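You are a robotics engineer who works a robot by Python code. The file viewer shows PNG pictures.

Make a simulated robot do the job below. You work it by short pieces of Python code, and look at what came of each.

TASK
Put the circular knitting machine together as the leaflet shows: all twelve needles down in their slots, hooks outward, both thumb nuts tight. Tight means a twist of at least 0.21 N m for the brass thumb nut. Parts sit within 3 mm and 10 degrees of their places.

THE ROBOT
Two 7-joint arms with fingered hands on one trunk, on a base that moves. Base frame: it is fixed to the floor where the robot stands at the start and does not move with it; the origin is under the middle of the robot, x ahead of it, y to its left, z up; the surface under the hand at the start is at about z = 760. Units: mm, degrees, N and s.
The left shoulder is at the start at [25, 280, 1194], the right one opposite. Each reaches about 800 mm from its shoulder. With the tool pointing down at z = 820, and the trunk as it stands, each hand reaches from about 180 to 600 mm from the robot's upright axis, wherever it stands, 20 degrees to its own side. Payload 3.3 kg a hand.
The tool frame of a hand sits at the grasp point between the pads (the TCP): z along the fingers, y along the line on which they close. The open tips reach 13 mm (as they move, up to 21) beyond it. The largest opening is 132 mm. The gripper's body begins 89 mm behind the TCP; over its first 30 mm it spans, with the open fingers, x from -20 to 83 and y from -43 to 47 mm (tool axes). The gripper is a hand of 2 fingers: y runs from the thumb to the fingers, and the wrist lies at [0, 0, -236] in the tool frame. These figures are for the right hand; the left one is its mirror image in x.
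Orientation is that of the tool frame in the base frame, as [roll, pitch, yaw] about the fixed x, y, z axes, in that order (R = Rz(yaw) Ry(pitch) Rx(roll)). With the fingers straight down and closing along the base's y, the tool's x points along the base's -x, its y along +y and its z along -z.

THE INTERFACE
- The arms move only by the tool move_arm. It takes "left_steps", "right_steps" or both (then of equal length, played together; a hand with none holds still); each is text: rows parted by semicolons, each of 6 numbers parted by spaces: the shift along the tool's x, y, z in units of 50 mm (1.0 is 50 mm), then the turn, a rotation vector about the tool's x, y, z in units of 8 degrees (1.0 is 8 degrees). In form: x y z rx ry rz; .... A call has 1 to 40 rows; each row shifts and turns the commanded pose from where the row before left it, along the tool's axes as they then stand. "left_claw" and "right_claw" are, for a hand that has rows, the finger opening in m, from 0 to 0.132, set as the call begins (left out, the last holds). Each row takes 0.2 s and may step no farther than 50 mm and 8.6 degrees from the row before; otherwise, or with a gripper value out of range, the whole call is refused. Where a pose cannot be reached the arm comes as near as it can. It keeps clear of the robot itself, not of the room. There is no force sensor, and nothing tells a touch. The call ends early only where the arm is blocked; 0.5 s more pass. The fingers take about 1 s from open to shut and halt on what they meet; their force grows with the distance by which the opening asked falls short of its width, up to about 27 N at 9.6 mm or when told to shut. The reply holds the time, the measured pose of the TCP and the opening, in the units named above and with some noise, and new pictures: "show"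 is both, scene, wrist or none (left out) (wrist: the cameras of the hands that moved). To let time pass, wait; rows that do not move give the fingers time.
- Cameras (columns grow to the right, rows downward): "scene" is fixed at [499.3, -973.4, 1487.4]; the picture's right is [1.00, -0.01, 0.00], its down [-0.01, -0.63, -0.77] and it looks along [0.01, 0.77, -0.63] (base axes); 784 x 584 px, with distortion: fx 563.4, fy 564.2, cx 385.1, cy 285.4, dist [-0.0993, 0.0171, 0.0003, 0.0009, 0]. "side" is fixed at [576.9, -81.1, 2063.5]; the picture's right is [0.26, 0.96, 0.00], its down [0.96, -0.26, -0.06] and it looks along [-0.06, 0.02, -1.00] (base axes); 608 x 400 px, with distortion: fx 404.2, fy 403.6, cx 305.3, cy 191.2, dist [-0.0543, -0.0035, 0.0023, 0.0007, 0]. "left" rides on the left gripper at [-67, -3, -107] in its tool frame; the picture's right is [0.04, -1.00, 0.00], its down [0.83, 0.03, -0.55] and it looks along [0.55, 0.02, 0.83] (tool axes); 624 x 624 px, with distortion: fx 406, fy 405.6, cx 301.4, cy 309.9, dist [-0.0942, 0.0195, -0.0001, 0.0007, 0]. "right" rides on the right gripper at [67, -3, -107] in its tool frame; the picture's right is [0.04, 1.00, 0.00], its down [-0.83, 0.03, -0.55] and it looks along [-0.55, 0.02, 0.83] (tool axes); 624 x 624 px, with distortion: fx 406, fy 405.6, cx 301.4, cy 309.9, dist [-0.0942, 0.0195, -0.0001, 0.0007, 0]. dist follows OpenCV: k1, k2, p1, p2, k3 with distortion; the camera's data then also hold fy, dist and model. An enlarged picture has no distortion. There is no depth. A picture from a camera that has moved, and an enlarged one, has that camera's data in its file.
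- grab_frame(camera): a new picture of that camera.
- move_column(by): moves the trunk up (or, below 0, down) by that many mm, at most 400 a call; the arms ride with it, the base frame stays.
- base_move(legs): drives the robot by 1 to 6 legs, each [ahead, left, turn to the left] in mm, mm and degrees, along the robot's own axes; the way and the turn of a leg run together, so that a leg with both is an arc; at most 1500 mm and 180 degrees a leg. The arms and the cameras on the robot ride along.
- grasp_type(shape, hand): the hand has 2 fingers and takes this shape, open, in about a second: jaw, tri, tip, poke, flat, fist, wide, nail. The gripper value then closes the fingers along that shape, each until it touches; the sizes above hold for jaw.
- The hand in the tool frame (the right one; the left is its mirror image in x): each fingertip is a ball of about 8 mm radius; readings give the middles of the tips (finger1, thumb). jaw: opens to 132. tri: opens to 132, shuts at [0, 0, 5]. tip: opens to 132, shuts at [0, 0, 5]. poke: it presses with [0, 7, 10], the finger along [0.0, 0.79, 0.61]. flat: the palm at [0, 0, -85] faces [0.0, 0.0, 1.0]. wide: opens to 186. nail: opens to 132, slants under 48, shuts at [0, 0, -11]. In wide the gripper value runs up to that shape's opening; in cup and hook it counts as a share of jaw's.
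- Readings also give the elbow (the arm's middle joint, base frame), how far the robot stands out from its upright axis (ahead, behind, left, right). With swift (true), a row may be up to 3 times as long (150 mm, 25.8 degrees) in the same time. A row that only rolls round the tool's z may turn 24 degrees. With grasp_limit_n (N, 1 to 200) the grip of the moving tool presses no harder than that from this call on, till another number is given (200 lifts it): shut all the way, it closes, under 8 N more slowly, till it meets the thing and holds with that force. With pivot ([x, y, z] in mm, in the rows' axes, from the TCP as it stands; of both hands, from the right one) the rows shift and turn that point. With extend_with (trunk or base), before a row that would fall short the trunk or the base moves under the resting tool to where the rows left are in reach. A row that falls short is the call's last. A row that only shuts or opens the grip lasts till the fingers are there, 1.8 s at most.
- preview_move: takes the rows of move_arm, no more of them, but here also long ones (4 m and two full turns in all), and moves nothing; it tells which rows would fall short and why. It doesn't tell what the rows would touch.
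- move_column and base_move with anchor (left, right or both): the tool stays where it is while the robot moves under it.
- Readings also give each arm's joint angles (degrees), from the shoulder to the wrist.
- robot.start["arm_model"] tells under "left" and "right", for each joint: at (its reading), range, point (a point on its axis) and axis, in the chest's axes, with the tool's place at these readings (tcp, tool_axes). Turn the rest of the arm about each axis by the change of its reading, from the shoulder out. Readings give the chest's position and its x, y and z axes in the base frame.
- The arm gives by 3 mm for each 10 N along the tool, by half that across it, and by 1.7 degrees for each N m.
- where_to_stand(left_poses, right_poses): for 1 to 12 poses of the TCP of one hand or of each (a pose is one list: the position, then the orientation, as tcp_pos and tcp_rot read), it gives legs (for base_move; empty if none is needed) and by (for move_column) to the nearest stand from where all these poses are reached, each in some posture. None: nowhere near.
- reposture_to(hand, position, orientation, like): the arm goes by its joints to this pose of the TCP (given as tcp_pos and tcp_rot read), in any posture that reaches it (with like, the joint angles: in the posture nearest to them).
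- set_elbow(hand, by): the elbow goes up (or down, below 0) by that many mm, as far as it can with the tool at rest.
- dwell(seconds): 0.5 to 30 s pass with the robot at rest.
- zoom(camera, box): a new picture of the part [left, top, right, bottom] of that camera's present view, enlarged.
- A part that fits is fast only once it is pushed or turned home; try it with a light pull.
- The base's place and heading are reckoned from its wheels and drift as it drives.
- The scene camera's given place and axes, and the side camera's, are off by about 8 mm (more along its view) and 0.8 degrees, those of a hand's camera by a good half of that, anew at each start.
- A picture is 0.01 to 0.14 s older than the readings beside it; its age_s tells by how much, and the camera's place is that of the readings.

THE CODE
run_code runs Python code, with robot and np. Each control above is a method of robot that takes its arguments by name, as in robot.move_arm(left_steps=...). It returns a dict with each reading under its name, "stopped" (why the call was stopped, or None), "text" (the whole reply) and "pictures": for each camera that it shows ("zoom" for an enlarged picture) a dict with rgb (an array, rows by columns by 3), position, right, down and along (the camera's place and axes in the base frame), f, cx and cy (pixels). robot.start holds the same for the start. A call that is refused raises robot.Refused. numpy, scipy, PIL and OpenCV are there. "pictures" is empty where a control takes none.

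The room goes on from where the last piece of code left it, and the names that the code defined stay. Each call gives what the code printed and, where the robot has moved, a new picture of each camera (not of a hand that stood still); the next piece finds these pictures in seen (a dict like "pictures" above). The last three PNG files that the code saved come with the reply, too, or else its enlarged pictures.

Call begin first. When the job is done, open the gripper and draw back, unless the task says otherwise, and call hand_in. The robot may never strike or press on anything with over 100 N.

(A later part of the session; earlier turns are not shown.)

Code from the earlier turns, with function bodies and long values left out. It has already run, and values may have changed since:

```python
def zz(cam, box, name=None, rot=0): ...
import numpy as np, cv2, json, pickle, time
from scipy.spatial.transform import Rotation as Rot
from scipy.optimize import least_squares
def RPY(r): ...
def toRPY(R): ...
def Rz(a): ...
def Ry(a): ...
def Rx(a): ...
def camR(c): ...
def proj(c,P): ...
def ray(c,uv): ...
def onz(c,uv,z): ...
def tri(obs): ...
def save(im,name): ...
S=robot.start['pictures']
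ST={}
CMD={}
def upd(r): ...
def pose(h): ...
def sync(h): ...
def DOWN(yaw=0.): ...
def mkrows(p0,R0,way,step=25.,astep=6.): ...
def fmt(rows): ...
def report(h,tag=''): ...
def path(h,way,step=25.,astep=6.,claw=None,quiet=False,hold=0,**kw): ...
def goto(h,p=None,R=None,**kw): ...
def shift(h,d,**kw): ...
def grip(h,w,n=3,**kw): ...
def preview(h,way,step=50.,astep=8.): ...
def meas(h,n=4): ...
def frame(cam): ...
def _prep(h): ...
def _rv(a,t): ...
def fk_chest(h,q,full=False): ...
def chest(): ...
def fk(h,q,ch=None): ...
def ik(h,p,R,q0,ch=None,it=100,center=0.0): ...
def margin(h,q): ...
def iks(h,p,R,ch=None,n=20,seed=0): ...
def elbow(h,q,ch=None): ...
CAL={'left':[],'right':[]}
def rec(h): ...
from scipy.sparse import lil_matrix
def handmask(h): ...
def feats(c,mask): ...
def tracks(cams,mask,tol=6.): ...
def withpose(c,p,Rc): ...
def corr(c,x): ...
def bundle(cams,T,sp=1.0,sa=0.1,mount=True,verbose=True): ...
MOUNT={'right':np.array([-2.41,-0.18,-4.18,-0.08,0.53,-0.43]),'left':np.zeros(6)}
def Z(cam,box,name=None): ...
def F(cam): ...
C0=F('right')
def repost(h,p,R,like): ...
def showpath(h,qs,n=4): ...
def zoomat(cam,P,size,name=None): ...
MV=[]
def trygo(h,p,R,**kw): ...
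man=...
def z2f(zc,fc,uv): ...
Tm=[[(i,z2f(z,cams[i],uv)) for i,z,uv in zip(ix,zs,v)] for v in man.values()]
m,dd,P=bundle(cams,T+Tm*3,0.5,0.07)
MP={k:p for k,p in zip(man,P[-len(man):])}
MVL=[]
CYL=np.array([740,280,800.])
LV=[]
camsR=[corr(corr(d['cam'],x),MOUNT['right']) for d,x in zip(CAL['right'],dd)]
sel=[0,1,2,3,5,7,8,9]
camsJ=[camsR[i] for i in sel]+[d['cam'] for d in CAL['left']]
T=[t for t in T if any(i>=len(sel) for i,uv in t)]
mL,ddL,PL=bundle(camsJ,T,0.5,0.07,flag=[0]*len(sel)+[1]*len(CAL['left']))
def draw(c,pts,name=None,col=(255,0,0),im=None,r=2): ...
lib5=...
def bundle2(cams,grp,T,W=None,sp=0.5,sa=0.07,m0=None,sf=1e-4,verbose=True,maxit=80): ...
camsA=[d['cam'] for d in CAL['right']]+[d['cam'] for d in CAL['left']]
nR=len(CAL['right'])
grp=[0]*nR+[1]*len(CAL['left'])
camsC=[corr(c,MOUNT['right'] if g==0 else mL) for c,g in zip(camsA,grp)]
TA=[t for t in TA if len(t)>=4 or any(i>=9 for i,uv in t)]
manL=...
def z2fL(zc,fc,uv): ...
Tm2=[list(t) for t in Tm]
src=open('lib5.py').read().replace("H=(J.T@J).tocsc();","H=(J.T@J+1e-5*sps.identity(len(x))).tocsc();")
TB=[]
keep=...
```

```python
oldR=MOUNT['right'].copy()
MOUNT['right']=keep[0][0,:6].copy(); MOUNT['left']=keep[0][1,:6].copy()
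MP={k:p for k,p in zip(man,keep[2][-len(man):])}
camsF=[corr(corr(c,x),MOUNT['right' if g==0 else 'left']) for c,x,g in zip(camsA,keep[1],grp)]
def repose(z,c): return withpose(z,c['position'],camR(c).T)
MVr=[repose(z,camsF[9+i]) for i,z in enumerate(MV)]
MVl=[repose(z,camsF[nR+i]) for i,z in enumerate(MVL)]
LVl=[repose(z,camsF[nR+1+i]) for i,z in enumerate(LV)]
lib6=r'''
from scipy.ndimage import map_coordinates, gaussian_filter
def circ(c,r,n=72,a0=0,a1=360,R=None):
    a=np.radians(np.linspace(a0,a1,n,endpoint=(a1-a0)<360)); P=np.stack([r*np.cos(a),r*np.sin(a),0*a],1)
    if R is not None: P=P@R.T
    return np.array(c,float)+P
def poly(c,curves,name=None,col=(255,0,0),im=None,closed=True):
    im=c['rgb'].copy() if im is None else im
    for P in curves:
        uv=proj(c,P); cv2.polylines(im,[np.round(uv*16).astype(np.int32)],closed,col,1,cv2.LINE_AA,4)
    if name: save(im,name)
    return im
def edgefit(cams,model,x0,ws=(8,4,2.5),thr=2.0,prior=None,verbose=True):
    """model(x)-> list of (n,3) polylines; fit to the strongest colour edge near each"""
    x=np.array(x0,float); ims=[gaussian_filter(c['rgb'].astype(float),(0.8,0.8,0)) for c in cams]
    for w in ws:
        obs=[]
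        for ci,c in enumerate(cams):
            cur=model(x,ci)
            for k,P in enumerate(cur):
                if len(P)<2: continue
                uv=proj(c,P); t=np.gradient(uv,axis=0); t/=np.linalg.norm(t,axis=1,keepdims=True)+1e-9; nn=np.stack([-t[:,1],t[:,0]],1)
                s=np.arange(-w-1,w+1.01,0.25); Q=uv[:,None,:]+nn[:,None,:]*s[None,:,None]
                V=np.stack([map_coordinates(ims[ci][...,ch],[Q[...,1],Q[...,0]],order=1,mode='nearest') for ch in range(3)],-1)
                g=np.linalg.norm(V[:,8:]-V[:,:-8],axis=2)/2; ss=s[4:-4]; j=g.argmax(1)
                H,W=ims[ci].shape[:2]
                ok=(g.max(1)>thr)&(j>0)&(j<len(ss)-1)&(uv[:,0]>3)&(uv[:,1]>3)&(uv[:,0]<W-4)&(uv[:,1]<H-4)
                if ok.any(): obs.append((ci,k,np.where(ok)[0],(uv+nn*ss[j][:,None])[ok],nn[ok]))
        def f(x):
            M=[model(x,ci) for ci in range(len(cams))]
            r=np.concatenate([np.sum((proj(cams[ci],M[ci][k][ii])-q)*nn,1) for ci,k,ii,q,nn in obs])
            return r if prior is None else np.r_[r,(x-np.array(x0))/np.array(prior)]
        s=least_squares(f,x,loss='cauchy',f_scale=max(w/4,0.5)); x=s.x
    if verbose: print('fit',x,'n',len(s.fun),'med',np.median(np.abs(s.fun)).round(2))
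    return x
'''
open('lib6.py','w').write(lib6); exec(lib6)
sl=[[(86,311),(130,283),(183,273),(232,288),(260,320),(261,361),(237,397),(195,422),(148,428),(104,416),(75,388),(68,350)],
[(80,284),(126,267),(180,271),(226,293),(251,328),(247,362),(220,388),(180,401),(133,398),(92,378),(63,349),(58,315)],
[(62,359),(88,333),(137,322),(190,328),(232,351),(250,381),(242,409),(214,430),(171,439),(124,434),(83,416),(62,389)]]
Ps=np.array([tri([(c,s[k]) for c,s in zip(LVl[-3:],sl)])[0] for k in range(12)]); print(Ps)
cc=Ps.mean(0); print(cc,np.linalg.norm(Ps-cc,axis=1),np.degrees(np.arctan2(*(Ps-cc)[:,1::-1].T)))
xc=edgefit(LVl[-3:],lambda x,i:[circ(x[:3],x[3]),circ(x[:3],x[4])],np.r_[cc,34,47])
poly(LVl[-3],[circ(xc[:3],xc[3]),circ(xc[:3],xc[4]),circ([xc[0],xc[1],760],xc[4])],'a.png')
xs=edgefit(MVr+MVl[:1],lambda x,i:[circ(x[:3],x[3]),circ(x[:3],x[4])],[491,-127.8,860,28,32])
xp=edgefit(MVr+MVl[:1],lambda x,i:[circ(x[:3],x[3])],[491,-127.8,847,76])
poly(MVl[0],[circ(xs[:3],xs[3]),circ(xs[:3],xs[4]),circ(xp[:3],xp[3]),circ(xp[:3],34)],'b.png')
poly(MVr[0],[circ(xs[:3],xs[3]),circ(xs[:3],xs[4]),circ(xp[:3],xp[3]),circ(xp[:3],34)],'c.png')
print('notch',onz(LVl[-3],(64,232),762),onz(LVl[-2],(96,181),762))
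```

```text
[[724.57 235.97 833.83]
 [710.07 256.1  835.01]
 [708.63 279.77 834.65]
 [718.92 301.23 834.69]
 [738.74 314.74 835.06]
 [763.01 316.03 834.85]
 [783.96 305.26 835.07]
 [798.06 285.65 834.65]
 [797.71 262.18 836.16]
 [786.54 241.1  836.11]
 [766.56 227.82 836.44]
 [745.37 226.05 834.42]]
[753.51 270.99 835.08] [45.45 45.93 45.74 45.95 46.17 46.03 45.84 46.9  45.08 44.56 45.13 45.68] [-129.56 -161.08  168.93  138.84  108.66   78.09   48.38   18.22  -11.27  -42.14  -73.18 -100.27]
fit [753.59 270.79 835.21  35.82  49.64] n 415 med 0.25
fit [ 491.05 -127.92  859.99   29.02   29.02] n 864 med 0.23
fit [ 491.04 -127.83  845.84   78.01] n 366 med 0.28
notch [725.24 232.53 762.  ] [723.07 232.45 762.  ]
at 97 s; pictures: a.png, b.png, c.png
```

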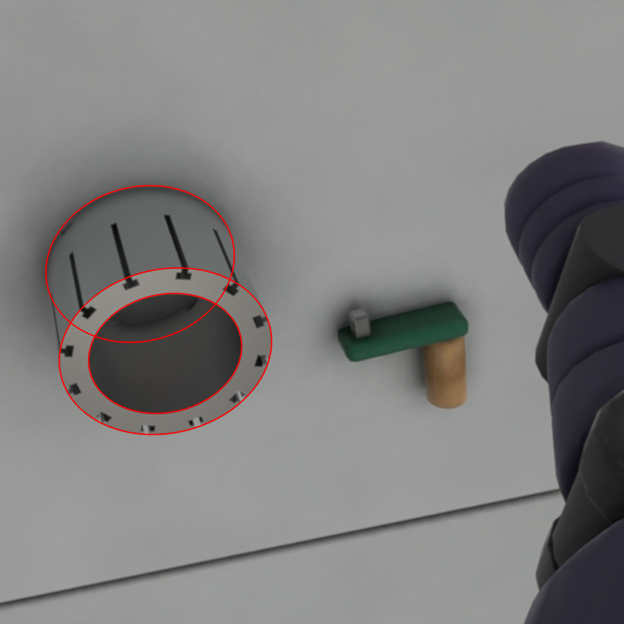

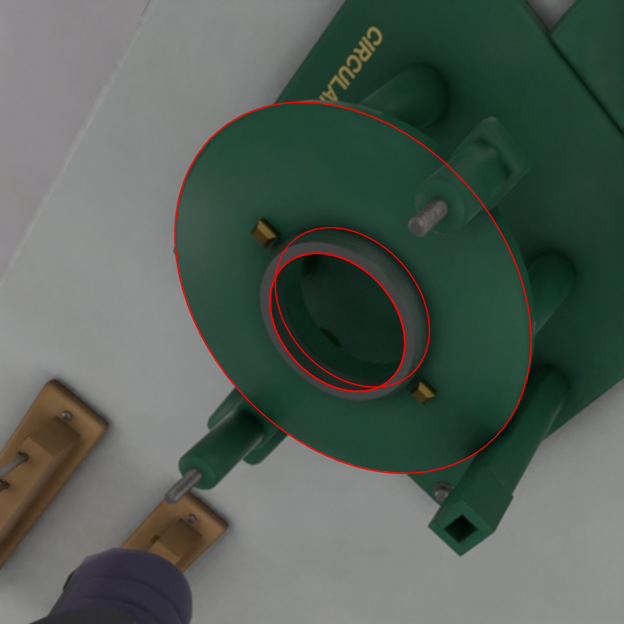

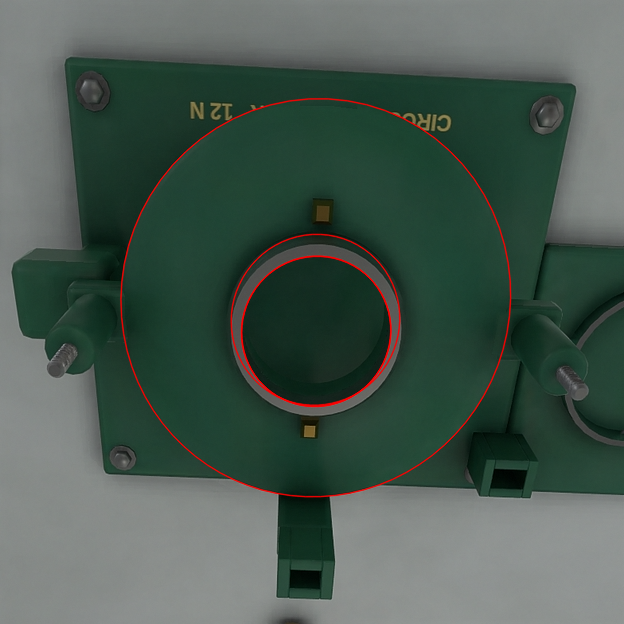

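```python
sc=seen['scene'] if 'scene' in seen else S['scene']
sc=S['scene']; cR_=camsF[13]
print('grey stripe near corner',tri([(cR_,(266,374)),(sc,(208,324))]))
print('grey stripe far corner',tri([(cR_,(116,357)),(sc,(233,276))]))
print('brown stripe near corner',tri([(cR_,(228,492)),(sc,(176,238))]))
print('leg',onz(C0,(165,100),0),onz(C0,(40,135),0))
print('base', onz(sc,(285,535),60),onz(sc,(301,400),250),onz(sc,(110,520),60))
for uv in [(310,300),(290,100),(325,560)]: print('edge',onz(sc,uv,760))
print(preview('left',[([250,520,1030],DOWN(190)),([130,520,850],Ry(-25)@DOWN(170))]))
```

```text
grey stripe near corner (array([ 143.78, -124.36,  691.34]), [1.49, 1.49])
grey stripe far corner (array([126.9 , 122.31, 643.17]), [18.5, 18.5])
brown stripe near corner (array([112.25, -90.59, 882.93]), [2.68, 2.68])
leg [ 493.72 -750.      0.  ] [  626.87 -1071.66     0.  ]
base [ 244.63 -263.42   60.  ] [277.85  36.42 250.  ] [-241.93 -228.71   60.  ]
edge [ 361.9  -128.77  760.  ]
edge [193.05 937.93 760.  ]
edge [ 425.46 -645.94  760.  ]
left hand would fall short: row 6 (row 6: joint 3, 5 at its end (1 is at the shoulder); short by 10.0 mm and 1.0 degrees; another posture of the arm reaches the last pose; with extend_with the robot looks for a place from which the rows are in reach)
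left fingertips at the last pose, as now bent (base frame): [[121.0, 448.0, 840.0], [145.0, 595.0, 851.0]]
at 97 s; pictures: scene, side
```

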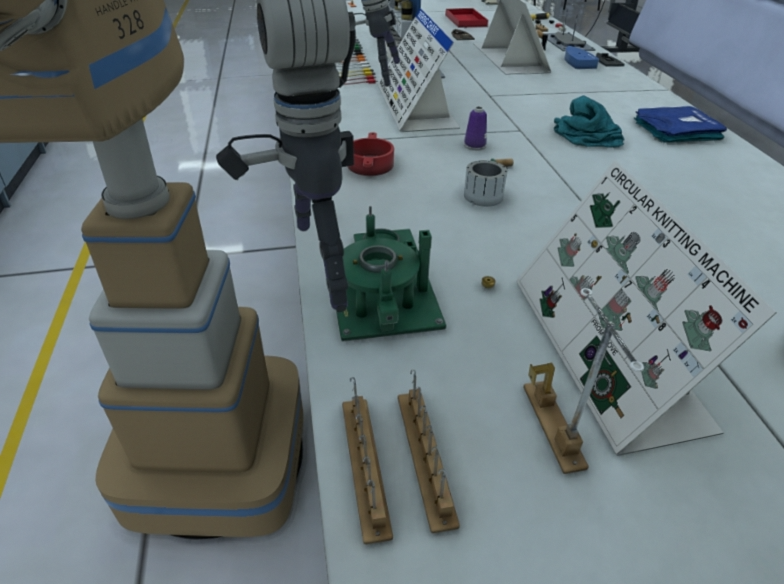

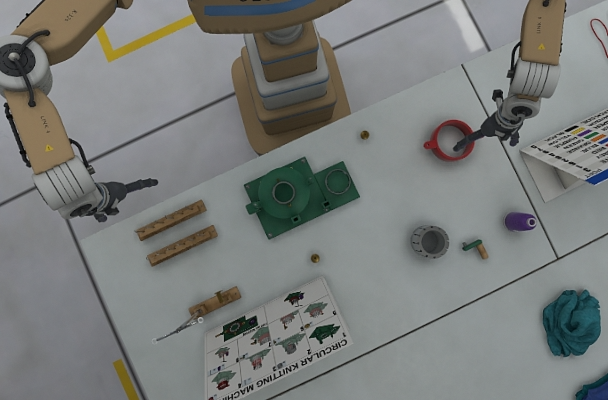

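```python
for way in ([([330,520,1040],DOWN(180)),([170,560,960],DOWN(175))],[([330,560,1040],DOWN(180)),([170,600,930],DOWN(175))]):
    t=preview('left',way); print(t)
    if 'every row' in t:
        path('left',way,step=35); break
U0=F('left')
```

```text
every row is in reach
left fingertips at the last pose, as now bent (base frame): [[164.0, 487.0, 955.0], [177.0, 635.0, 955.0]]
 left t 99.7 pos [170.1 561.  959.8] rpy [-179.8    0.    -5. ] err [ 0.1  1.  -0.2] [ 0.2  -0.02  0.  ] open 131.8 q [  99  104 -118  110  -73   -9    0]
at 100 s; pictures: scene, left, side
```

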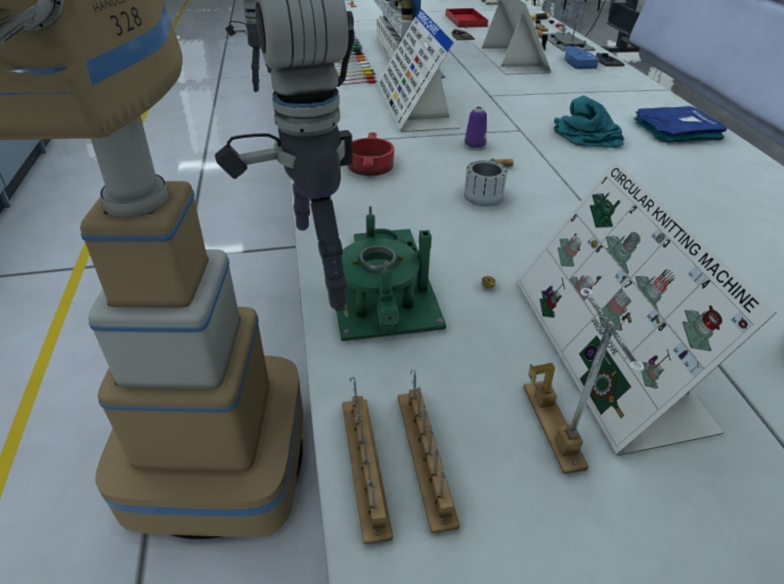

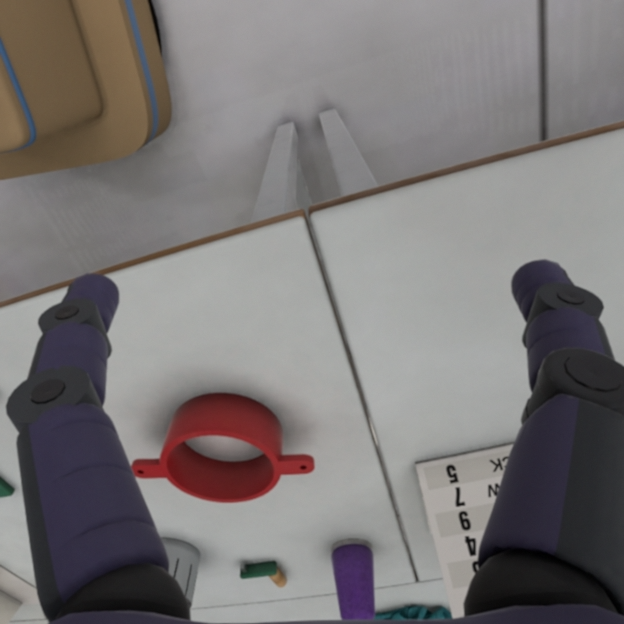

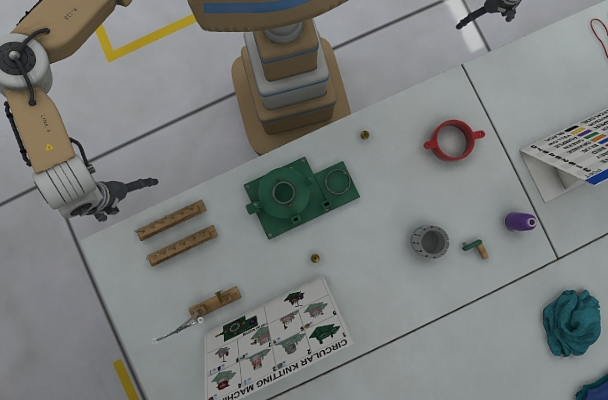

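```python
TH=9.85
def uv2(p): return Rz(-TH)@np.array(p,float)
def xy(u,v,z=0): return Rz(TH)@np.array([u,v,z],float)
print('foot',uv2(onz(U0,(278,125),30)),'edge',uv2(onz(U0,(150,258),760)),uv2(onz(U0,(500,159),760)))
CAMT={}
for h in('left','right'):
    ps=[d['R'].T@(d['cam']['position']-d['p']) for d in CAL[h]]; Rs=[d['R'].T@camR(d['cam']).T for d in CAL[h]]
    CAMT[h]=(np.mean(ps,0),Rot.from_matrix(np.array(Rs)).mean().as_matrix()); print(h,CAMT[h][0],CAMT[h][1].T)
def base_to(x,y,hd,order='turn_first',**kw):
    x0,y0,h0=ST['robot x, y, heading']; d=np.array([x-x0,y-y0,0])
    if order=='turn_first': e=Rz(-hd)@d; legs=[[0,0,hd-h0],[e[0],e[1],0]]
    else: e=Rz(-h0)@d; legs=[[e[0],e[1],0],[0,0,hd-h0]]
    legs=[[round(float(a),1) for a in l] for l in legs if abs(l[2])>0.3 or np.hypot(l[0],l[1])>2]
    r=upd(robot.base_move(legs=legs,**kw)); sync('left'); sync('right')
    print('base',ST['robot x, y, heading'],r['stopped'],ST['stands out']); return r
def column(by,**kw):
    r=upd(robot.move_column(by=float(by),**kw)); sync('left'); sync('right'); print('chest',ST['chest position'],r['stopped']); return r
trygo('left',[330,380,1130],DOWN(150),step=35)
trygo('right',[420,-330,1130],DOWN(20),step=35)
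t=xy(80,130); base_to(t[0],t[1],65)
report('right')
```

```text
foot [336.22 442.69  30.  ] edge [306.54 373.72 760.  ] [307.34 664.1  760.  ]
left [ -66.54   -2.7  -107.47] [[ 0.04 -1.   -0.  ]
 [ 0.83  0.04 -0.55]
 [ 0.55  0.02  0.83]]
right [  66.39   -3.26 -106.52] [[ 0.04  1.    0.  ]
 [-0.83  0.03 -0.55]
 [-0.55  0.02  0.83]]
 left t 104.6 pos [ 328.1  378.7 1130.7] rpy [-179.7    0.1  -30. ] err [-1.9 -1.3  0.7] [ 0.31 -0.06 -0.  ] open 131.8 q [-33 134  29 120 -61  24  30] 
 right t 106.1 pos [ 416.5 -328.9 1130.5] rpy [-179.7   -0.1 -160.1] err [-3.5  1.1  0.5] [-0.32 -0.01 -0.1 ] open 132.1 q [ 123   37 -124   95  -75   24   34] 
base [52.9, 140.4, 65.2] None [467.0, 280.0, 558.0, 512.0]
 right t 111.2 pos [ 527.4  384.8 1129.4] rpy [-179.9   -0.1  -94.9] err [0. 0. 0.] [0. 0. 0.] open 132.1 q [ 123   37 -124   95  -75   24   33]
at 111 s; pictures: scene, right, left, side
```

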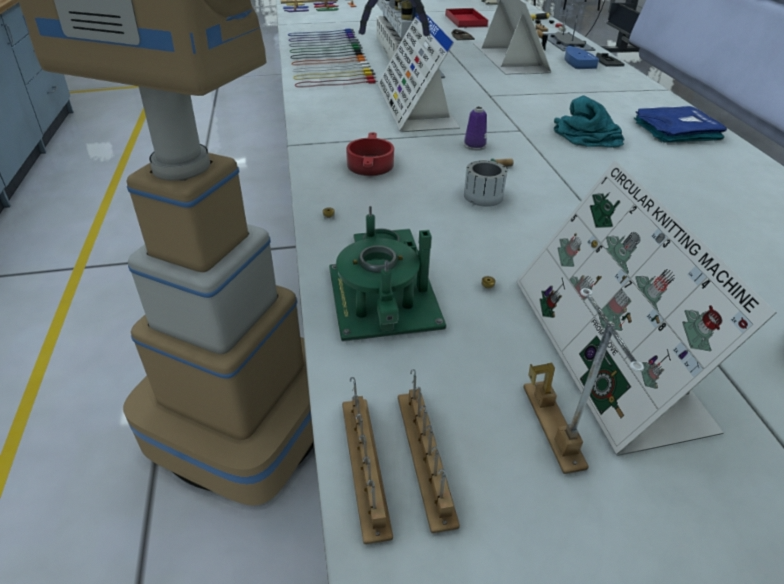

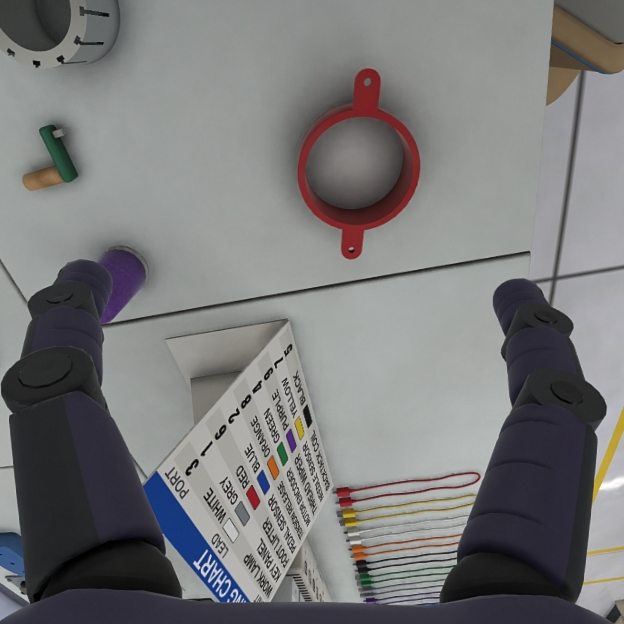

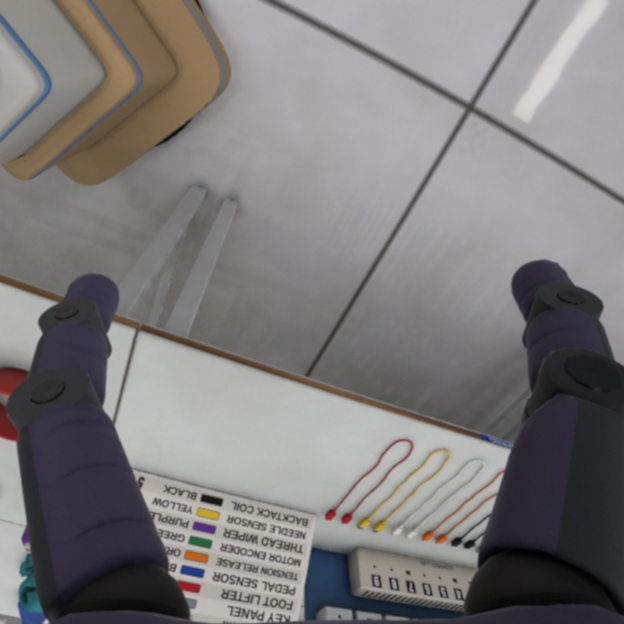

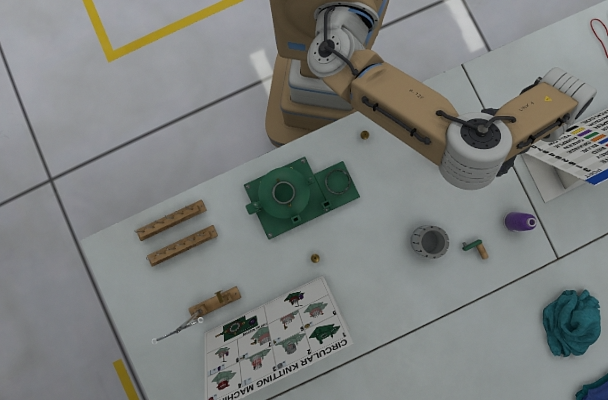

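```python
RINGV=[zoomat('right',[470,440,790],240)]
column(-110)
trygo('right',[560,380,980],DOWN(40)); RINGV.append(zoomat('right',[470,440,790],240)); CV=[zoomat('right',CYL,160)]; KV=[zoomat('right',[810,400,770],130)]; NV=[zoomat('right',[765,560,810],180)]
trygo('right',[730,260,950],DOWN(60)); CV.append(zoomat('right',[753.6,270.8,830],140)); KV.append(zoomat('right',[810,400,770],130)); NV.append(zoomat('right',[765,560,810],180))
trygo('right',[753,271,930],DOWN(94)); CV.append(zoomat('right',[753.6,270.8,830],140)); KV.append(zoomat('right',[810,400,770],130)); NV.append(zoomat('right',[765,560,810],180))
save(CV[-1]['rgb'],'a.png'); save(KV[-1]['rgb'],'b.png'); save(RINGV[0]['rgb'],'c.png')
```

```text
chest [56.9, 148.3, 1239.2] None
 right t 115.9 pos [560.4 380.7 978.7] rpy [ 180.    -0.4 -139.9] err [ 0.4  0.7 -1.3] [-0.26  0.31  0.1 ] open 132.1 q [ 115   41 -120   88  -76   18   70] 
 right t 118.9 pos [732.3 261.7 951.2] rpy [ 179.8    0.1 -119.5] err [2.3 1.7 1.2] [0.19 0.12 0.5 ] open 132.1 q [ 117   57 -138   66  -72   23   12] 
 right t 120.7 pos [755.2 270.5 929.1] rpy [180.   -0.3 -85.8] err [ 2.2 -0.5 -0.9] [-0.3  -0.02  0.2 ] open 132.1 q [ 109   50 -139   52  -69   30  -27]
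at 121 s; pictures: scene, right, left, side, a.png, b.png, c.png
```

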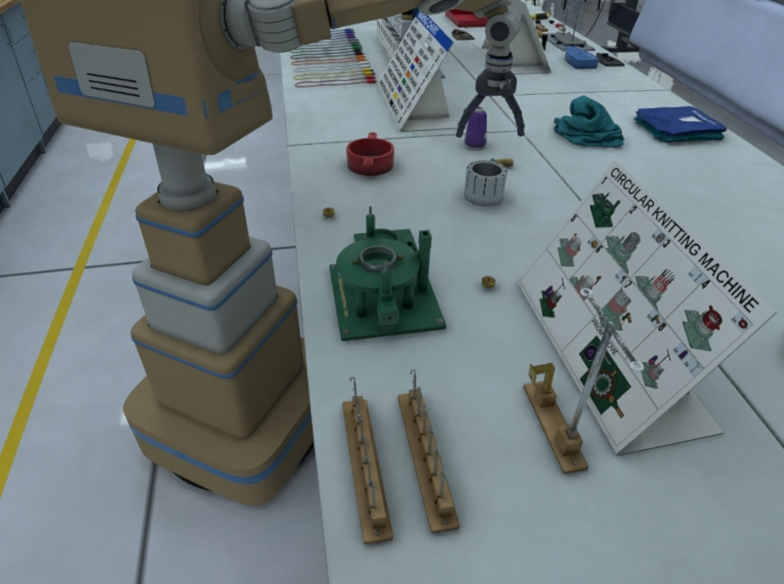

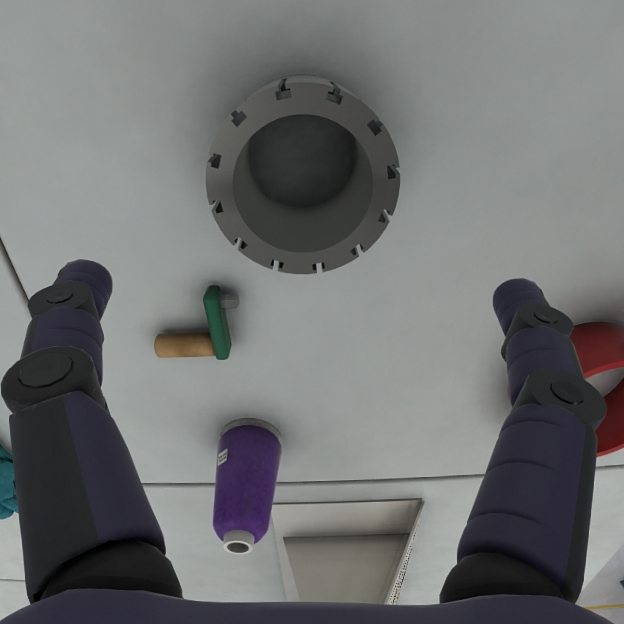

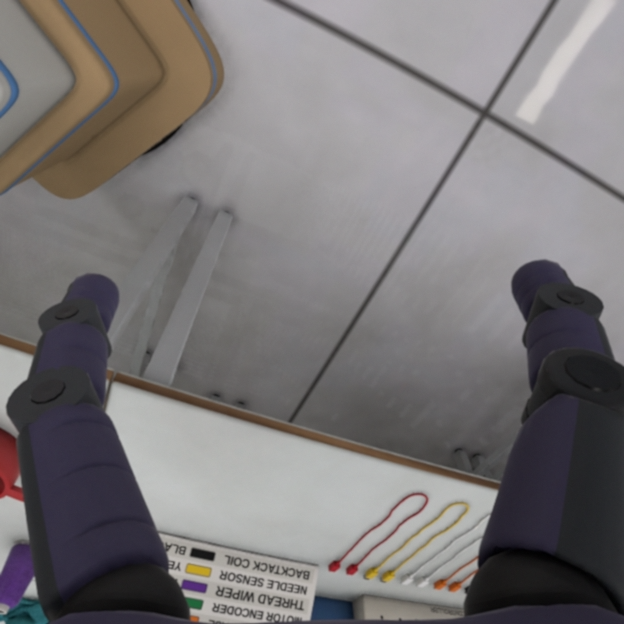

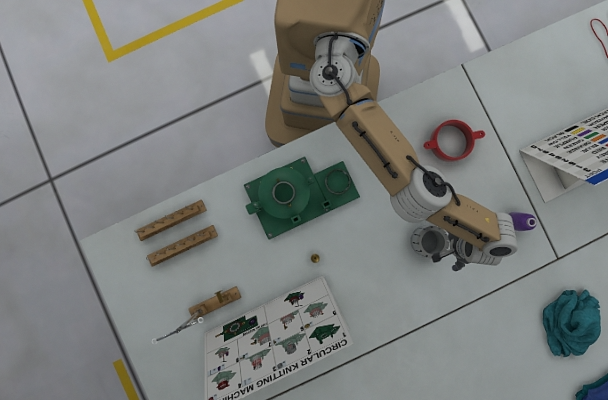

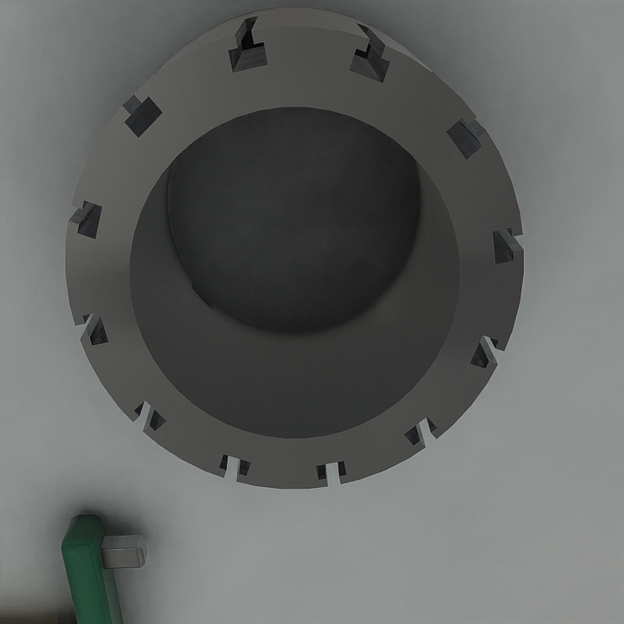

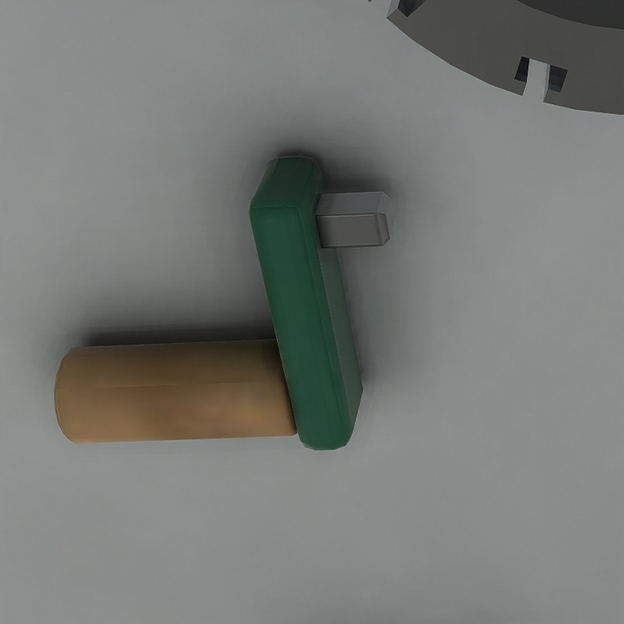

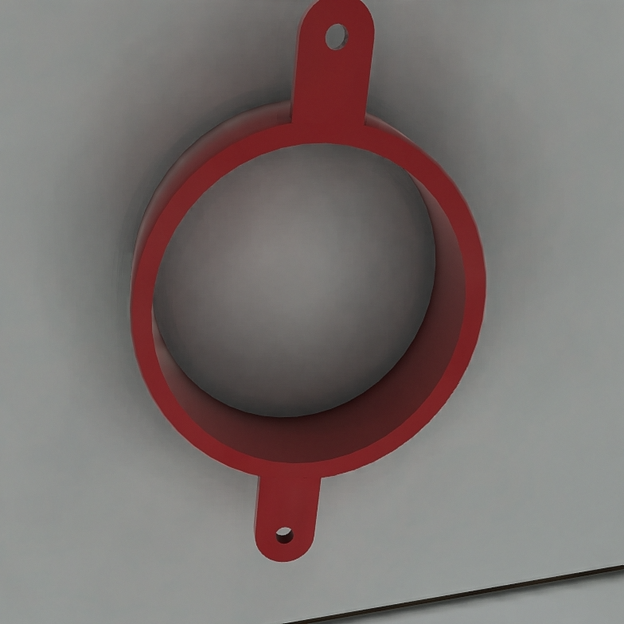

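```python
def rectify(c,center,size,ppm,yaw=0,name=None,R=None):
    n=int(size*ppm); g=(np.arange(n)-(n-1)/2)/ppm
    R=Rz(yaw) if R is None else R
    X,Y=np.meshgrid(g,-g); P=np.array(center)+X.reshape(-1,1)*R[:,0]+Y.reshape(-1,1)*R[:,1]
    uv=proj(c,P).astype(np.float32).reshape(n,n,2)
    im=cv2.remap(c['rgb'],uv[...,0],uv[...,1],cv2.INTER_CUBIC)
    if name: save(im,name)
    return im
x1=edgefit(CV[-1:],lambda x,i:[circ(x[:3],36),circ(x[:3],50)],[753.6,270.8,835],ws=(25,12,6,3))
x2=edgefit(CV[-2:],lambda x,i:[circ(x[:3],x[3]),circ(x[:3],x[4])],np.r_[x1,36,50],ws=(6,3,2))
c=CV[-1]
for uv in [(249,57),(370,67),(505,245),(331,470),(235,465),(89,220)]:
    d=onz(c,uv,x1[2])-x1; print(np.linalg.norm(d).round(2),np.degrees(np.arctan2(d[1],d[0])).round(2))
d=onz(c,(203,296),760)-x1; print('inner notch',np.linalg.norm(d[:2]),np.degrees(np.arctan2(d[1],d[0])))
P=onz(c,(249,57),x1[2]); zs_=zoomat('right',P,24,'b.png'); a=np.degrees(np.arctan2(*(P-x1)[1::-1]))
rectify(zs_,x1+Rz(a)@[45,0,0],15,40,a,'a.png')
poly(c,[circ(x1,36),circ(x1,50)],'c.png');
```

```text
fit [752.54 268.9  842.95] n 23 med 0.8
fit [752.15 268.96 842.94  35.7   50.35] n 35 med 0.59
54.06 -68.53
51.33 -92.73
41.66 -146.68
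32.51 102.24
36.45 65.02
52.11 -20.28
inner notch 36.54316882259549 35.29151407815824
at 121 s; pictures: b.png, a.png, c.png
```

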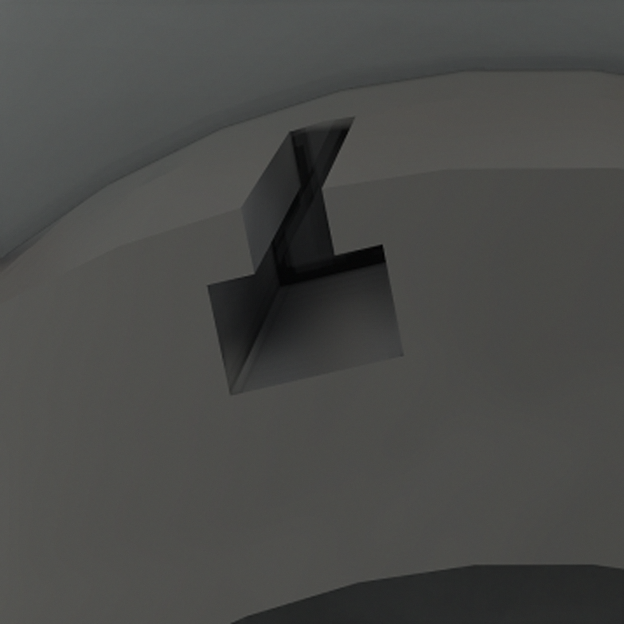

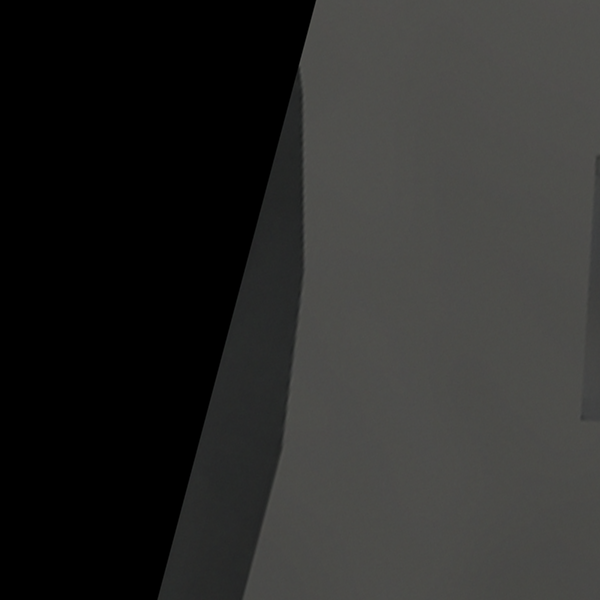

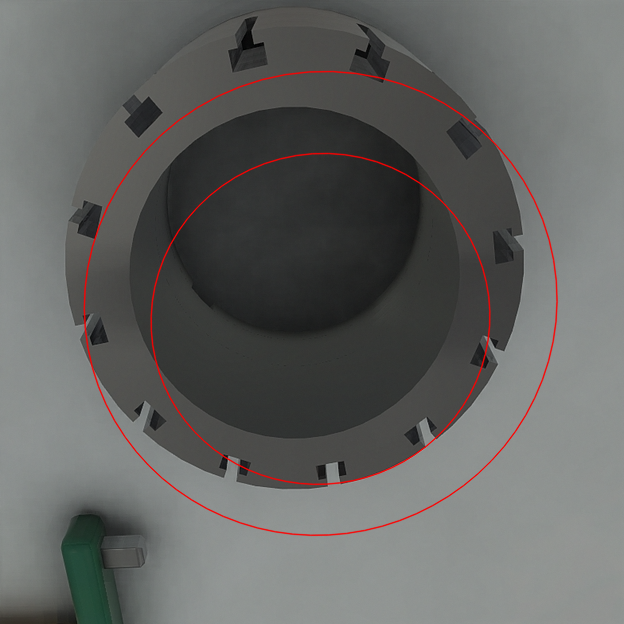

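```python
def circ_from(c,uvs,z):
    P=np.array([onz(c,uv,z) for uv in uvs])[:,:2]
    s=least_squares(lambda x:np.linalg.norm(P-x[:2],axis=1)-x[2],np.r_[P.mean(0),np.linalg.norm(P-P.mean(0),axis=1).mean()]); return np.r_[s.x[:2],z],s.x[2]
x0,r0=circ_from(c,[(130,270),(460,272),(295,107),(293,438)],835); print(x0,r0)
x1=edgefit(CV[-1:],lambda x,i:[circ(x[:3],36,180),circ(x[:3],50,180)],x0,ws=(6,3,2),thr=1.2)
x2=edgefit(CV[-2:],lambda x,i:[circ(x[:3],x[3],180),circ(x[:3],x[4],180)],np.r_[x1,36,50],ws=(6,3,2),thr=1.2)
for uv in [(249,57),(370,67),(505,245),(331,470),(235,465),(89,220)]:
    d=onz(c,uv,x1[2])-x1; print(np.linalg.norm(d).round(2),np.degrees(np.arctan2(d[1],d[0])).round(2))
d=onz(c,(203,296),760)-x1; print('inner notch',np.linalg.norm(d[:2]),np.degrees(np.arctan2(d[1],d[0])))
P=onz(c,(249,57),x1[2]); a=np.degrees(np.arctan2(*(P-x1)[1::-1]))
for uv in [(230,395),(403,354),(383,245),(335,256),(321,188),(243,207),(255,273),(208,285)]: print(Rz(-a)@(onz(zs_,uv,x1[2])-x1))
poly(c,[circ(x1,36),circ(x1,50)],'c.png');
```

```text
[758.63 262.07 835.  ] 35.48857129915915
fit [758.68 263.02 831.69] n 347 med 0.48
fit [758.58 263.73 829.46  36.49  50.47] n 565 med 0.3
45.59 -72.18
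45.44 -102.16
46.1 -161.8
45.69 108.2
45.7 78.26
45.67 -11.75
inner notch 35.91345979958582 48.72787991513187
[43.61  3.7   0.  ]
[43.69 -3.31  0.  ]
[47.51 -3.32  0.  ]
[47.5  -1.41  0.  ]
[49.86 -1.37  0.  ]
[49.81  1.73  0.  ]
[47.54  1.78  0.  ]
[47.49  3.67  0.  ]
at 121 s; pictures: c.png
```

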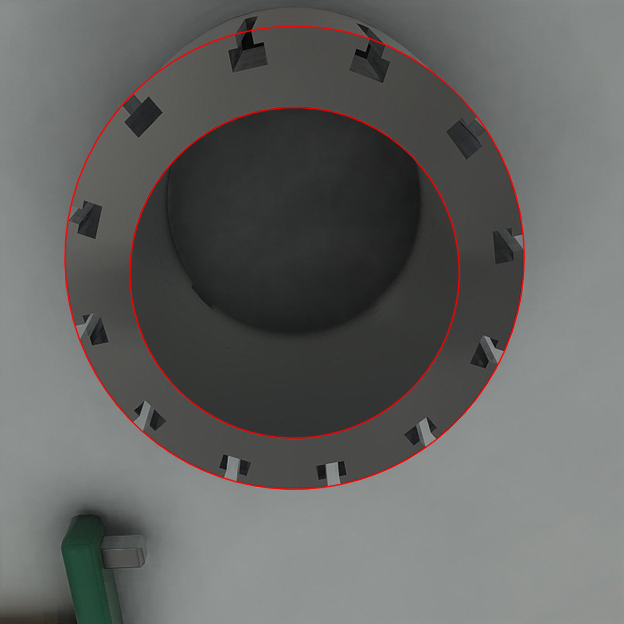

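```python
def fused(h,c=None):
    """TCP pose from the reading and from the camera's stated place"""
    p,R=pose(h); c=frame(h) if c is None else c
    R2=camR(c).T@CAMT[h][1].T; Rm=Rot.from_matrix(np.array([R,R2])).mean(weights=[0.35,0.65]).as_matrix()
    p2=np.array(c['position'])-Rm@CAMT[h][0]
    return 0.35*p+0.65*p2,Rm
def retrack(h,g=0.6):
    p,R=fused(h); pc,Rc=CMD[h]
    CMD[h]=(pc+g*(p-pc),Rot.from_matrix(np.array([Rc,R])).mean(weights=[1-g,g]).as_matrix()); return p-pc
print(retrack('right',1.0))
goto('right',[758.7,262.8,865],DOWN(93.2)); print(retrack('right',0.5))
G0=zoomat('right',[758.7,262.8,832],130)
x3=edgefit([G0],lambda x,i:[circ(x[:3],36,180),circ(x[:3],50,180)],[758.7,262.8,832],ws=(10,6,3,2),thr=1.2)
goto('right',[x3[0],x3[1],813],DOWN(93.2),step=12)
poly(G0,[circ(x3,36),circ(x3,50)],'a.png');
```

```text
[ 3.05 -0.55 -1.09]
 right t 121.9 pos [757.2 265.7 865.8] rpy [179.8   0.  -86.8] err [-1.5  2.9  0.8] [-0.01  0.2   0.  ] open 132.1 q [  92   51 -125   43  -66   25  -30] 
[-1.66  1.46  0.73]
fit [756.92 262.98 833.29] n 346 med 0.47
 right t 123.2 pos [756.5 263.6 812.9] rpy [179.8  -0.1 -86.8] err [-0.42  0.62 -0.1 ] [-0.11  0.19 -0.  ] open 132.1 q [  82   46 -125   34  -58   29  -29]
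at 123 s; pictures: scene, right, side, a.png
```

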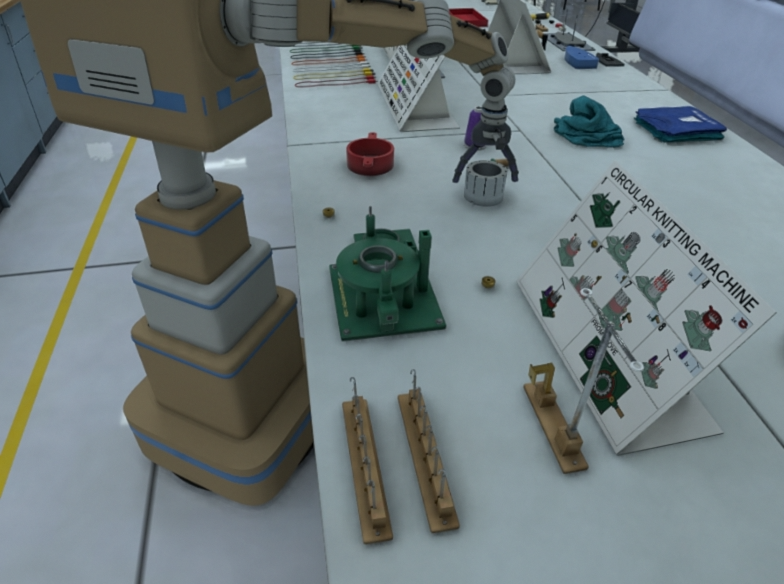

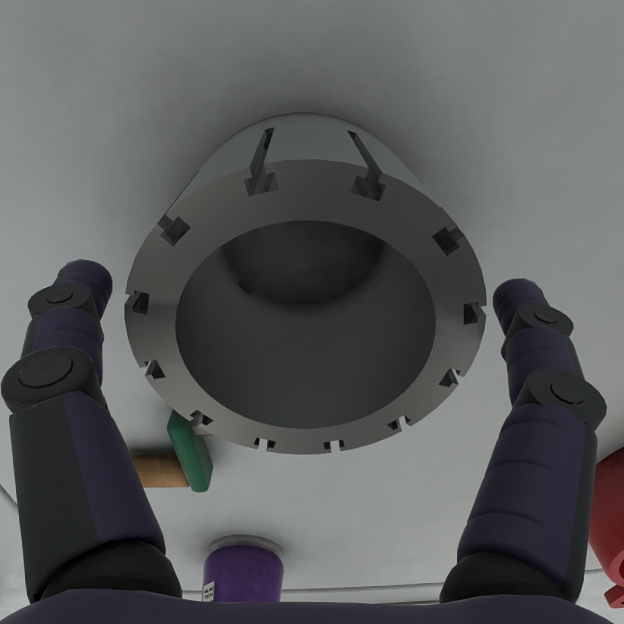

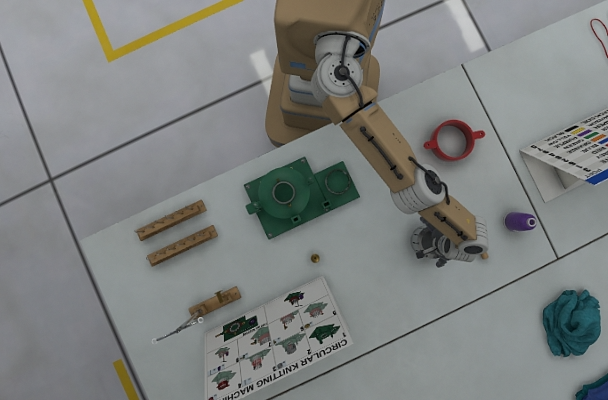

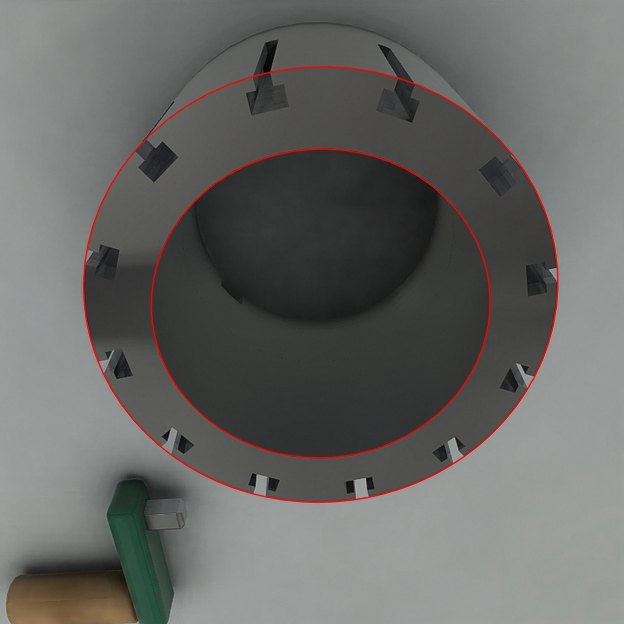

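```python
lib7=r'''
def toolcam(c,h):
    """same picture, camera posed in the tool frame (free of reading noise)"""
    return corr(withpose(c,CAMT[h][0],CAMT[h][1]),MOUNT[h])
def seg(a,b,n=6,trim=0.12):
    s=np.linspace(trim,1-trim,n)[:,None]; return np.array(a,float)*(1-s)+np.array(b,float)*s
CY=dict(ri=36,ro=50,s0=43.65,s1=47.5,hw=3.5,ho=1.55)
def cylcurves(g=None,skip=()):
    g=g or CY; C=[circ([0,0,0],g['ri'],120)]
    for k in range(12):
        R=Rz(30*k); C.append(circ([0,0,0],g['ro'],8,30*k+4,30*k+26))
        if k in skip: continue
        L=[seg([g['s0'],-g['hw'],0],[g['s0'],g['hw'],0],8),seg([g['s0'],g['hw'],0],[g['s1'],g['hw'],0],5,.2),seg([g['s0'],-g['hw'],0],[g['s1'],-g['hw'],0],5,.2),
           seg([g['s1'],g['hw'],0],[g['s1'],g['ho'],0],2,.35),seg([g['s1'],-g['hw'],0],[g['s1'],-g['ho'],0],2,.35)]
        C+=[l@R.T for l in L]
    return C
def place(C,p,R): return [np.array(p)+P@R.T for P in C]
def fitpose(cams,C,p,R,free=(0,1,2,3,4,5),ws=(6,3,2),thr=1.2,verbose=True,prior=None):
    """free: x,y,z shifts and rx,ry,rz turns, in the frame of the cameras' poses"""
    free=list(free); L=np.cumsum([len(P) for P in C])[:-1]; A=np.concatenate(C)
    def pr(x):
        v=np.zeros(6); v[free]=x; return np.array(p)+v[:3],Rot.from_rotvec(v[3:],degrees=True).as_matrix()@R
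    x=edgefit2(cams,lambda x:(lambda q:q[0]+A@q[1].T)(pr(x)),L,np.zeros(len(free)),ws,thr,prior,verbose)
    return pr(x)
def edgefit2(cams,model,L,x0,ws,thr,prior=None,verbose=True):
    x=np.array(x0,float); ims=[gaussian_filter(c['rgb'].astype(float),(0.8,0.8,0)) for c in cams]
    for w in ws:
        obs=[]; A=model(x)
        for ci,c in enumerate(cams):
            uv=proj(c,A); t=np.concatenate([np.gradient(u,axis=0) for u in np.split(uv,L)]); t/=np.linalg.norm(t,axis=1,keepdims=True)+1e-9; nn=np.stack([-t[:,1],t[:,0]],1)
            s=np.arange(-w-1,w+1.01,0.25); Q=uv[:,None,:]+nn[:,None,:]*s[None,:,None]
            V=np.stack([map_coordinates(ims[ci][...,ch],[Q[...,1],Q[...,0]],order=1,mode='nearest') for ch in range(3)],-1)
            g=np.linalg.norm(V[:,8:]-V[:,:-8],axis=2)/2; ss=s[4:-4]; j=g.argmax(1); H,W=ims[ci].shape[:2]
            ok=(g.max(1)>thr)&(j>0)&(j<len(ss)-1)&(uv[:,0]>3)&(uv[:,1]>3)&(uv[:,0]<W-4)&(uv[:,1]<H-4)
            if 'mask' in c: ok&=c['mask'][np.clip(uv[:,1].astype(int),0,H-1),np.clip(uv[:,0].astype(int),0,W-1)]>0
            obs.append((ci,np.where(ok)[0],(uv+nn*ss[j][:,None])[ok],nn[ok]))
        def f(x):
            A=model(x); r=np.concatenate([np.sum((proj(cams[ci],A[ii])-q)*nn,1) for ci,ii,q,nn in obs])
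            return r if prior is None else np.r_[r,(x-np.array(x0))/np.array(prior)]
        s=least_squares(lambda d:f(x+d-10),np.full(len(x),10.),loss='cauchy',f_scale=max(w/4,0.5),diff_step=1e-4); x=x+s.x-10
    global FITQ; FITQ=(len(s.fun),len(A)*len(cams),float(np.median(np.abs(s.fun))))
    if verbose: print('fit',x,'n',len(s.fun),'of',len(A)*len(cams),'med',np.median(np.abs(s.fun)).round(2))
    return x
'''
open('lib7.py','w').write(lib7); exec(lib7)
grip('right',0,n=8); print(ST['right_fingertips'])
shift('right',[0,0,25],step=8)
H0=F('right'); Ht=toolcam(H0,'right')
Rin=DOWN(93.2).T@Rz(48.1)
pin,Rin=fitpose([Ht],cylcurves(),[0,0,-20],Rin,ws=(10,6,3,2))
print(pin,Rot.from_matrix(DOWN(0)@Rin).as_euler('xyz',degrees=True))
poly(Ht,place(cylcurves(),pin,Rin),'a.png',closed=False);
```

```text
right t 127.0 pos [756.5 263.4 812.7] rpy [179.6   0.  -86.8] err [-0.42  0.42 -0.3 ] [-0.02  0.4   0.  ] open 90.1 q [  82   46 -125   34  -58   29  -29] 
[[0.1, 52.5, 4.3], [0.2, -55.0, 5.1]]
 right t 128.6 pos [755.8 265.  836.4] rpy [-180.     0.4  -86.8] err [-1.12  2.02 -1.6 ] [0.4  0.02 0.  ] open 90.2 q [  87   50 -123   42  -62   24  -29] 
fit [ 0.89 -1.35 -0.55  0.64 -0.12 -0.12] n 462 of 480 med 0.24
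[  0.89  -1.35 -20.55] [ -0.37  -0.54 -44.97]
at 129 s; pictures: scene, right, side, a.png
```

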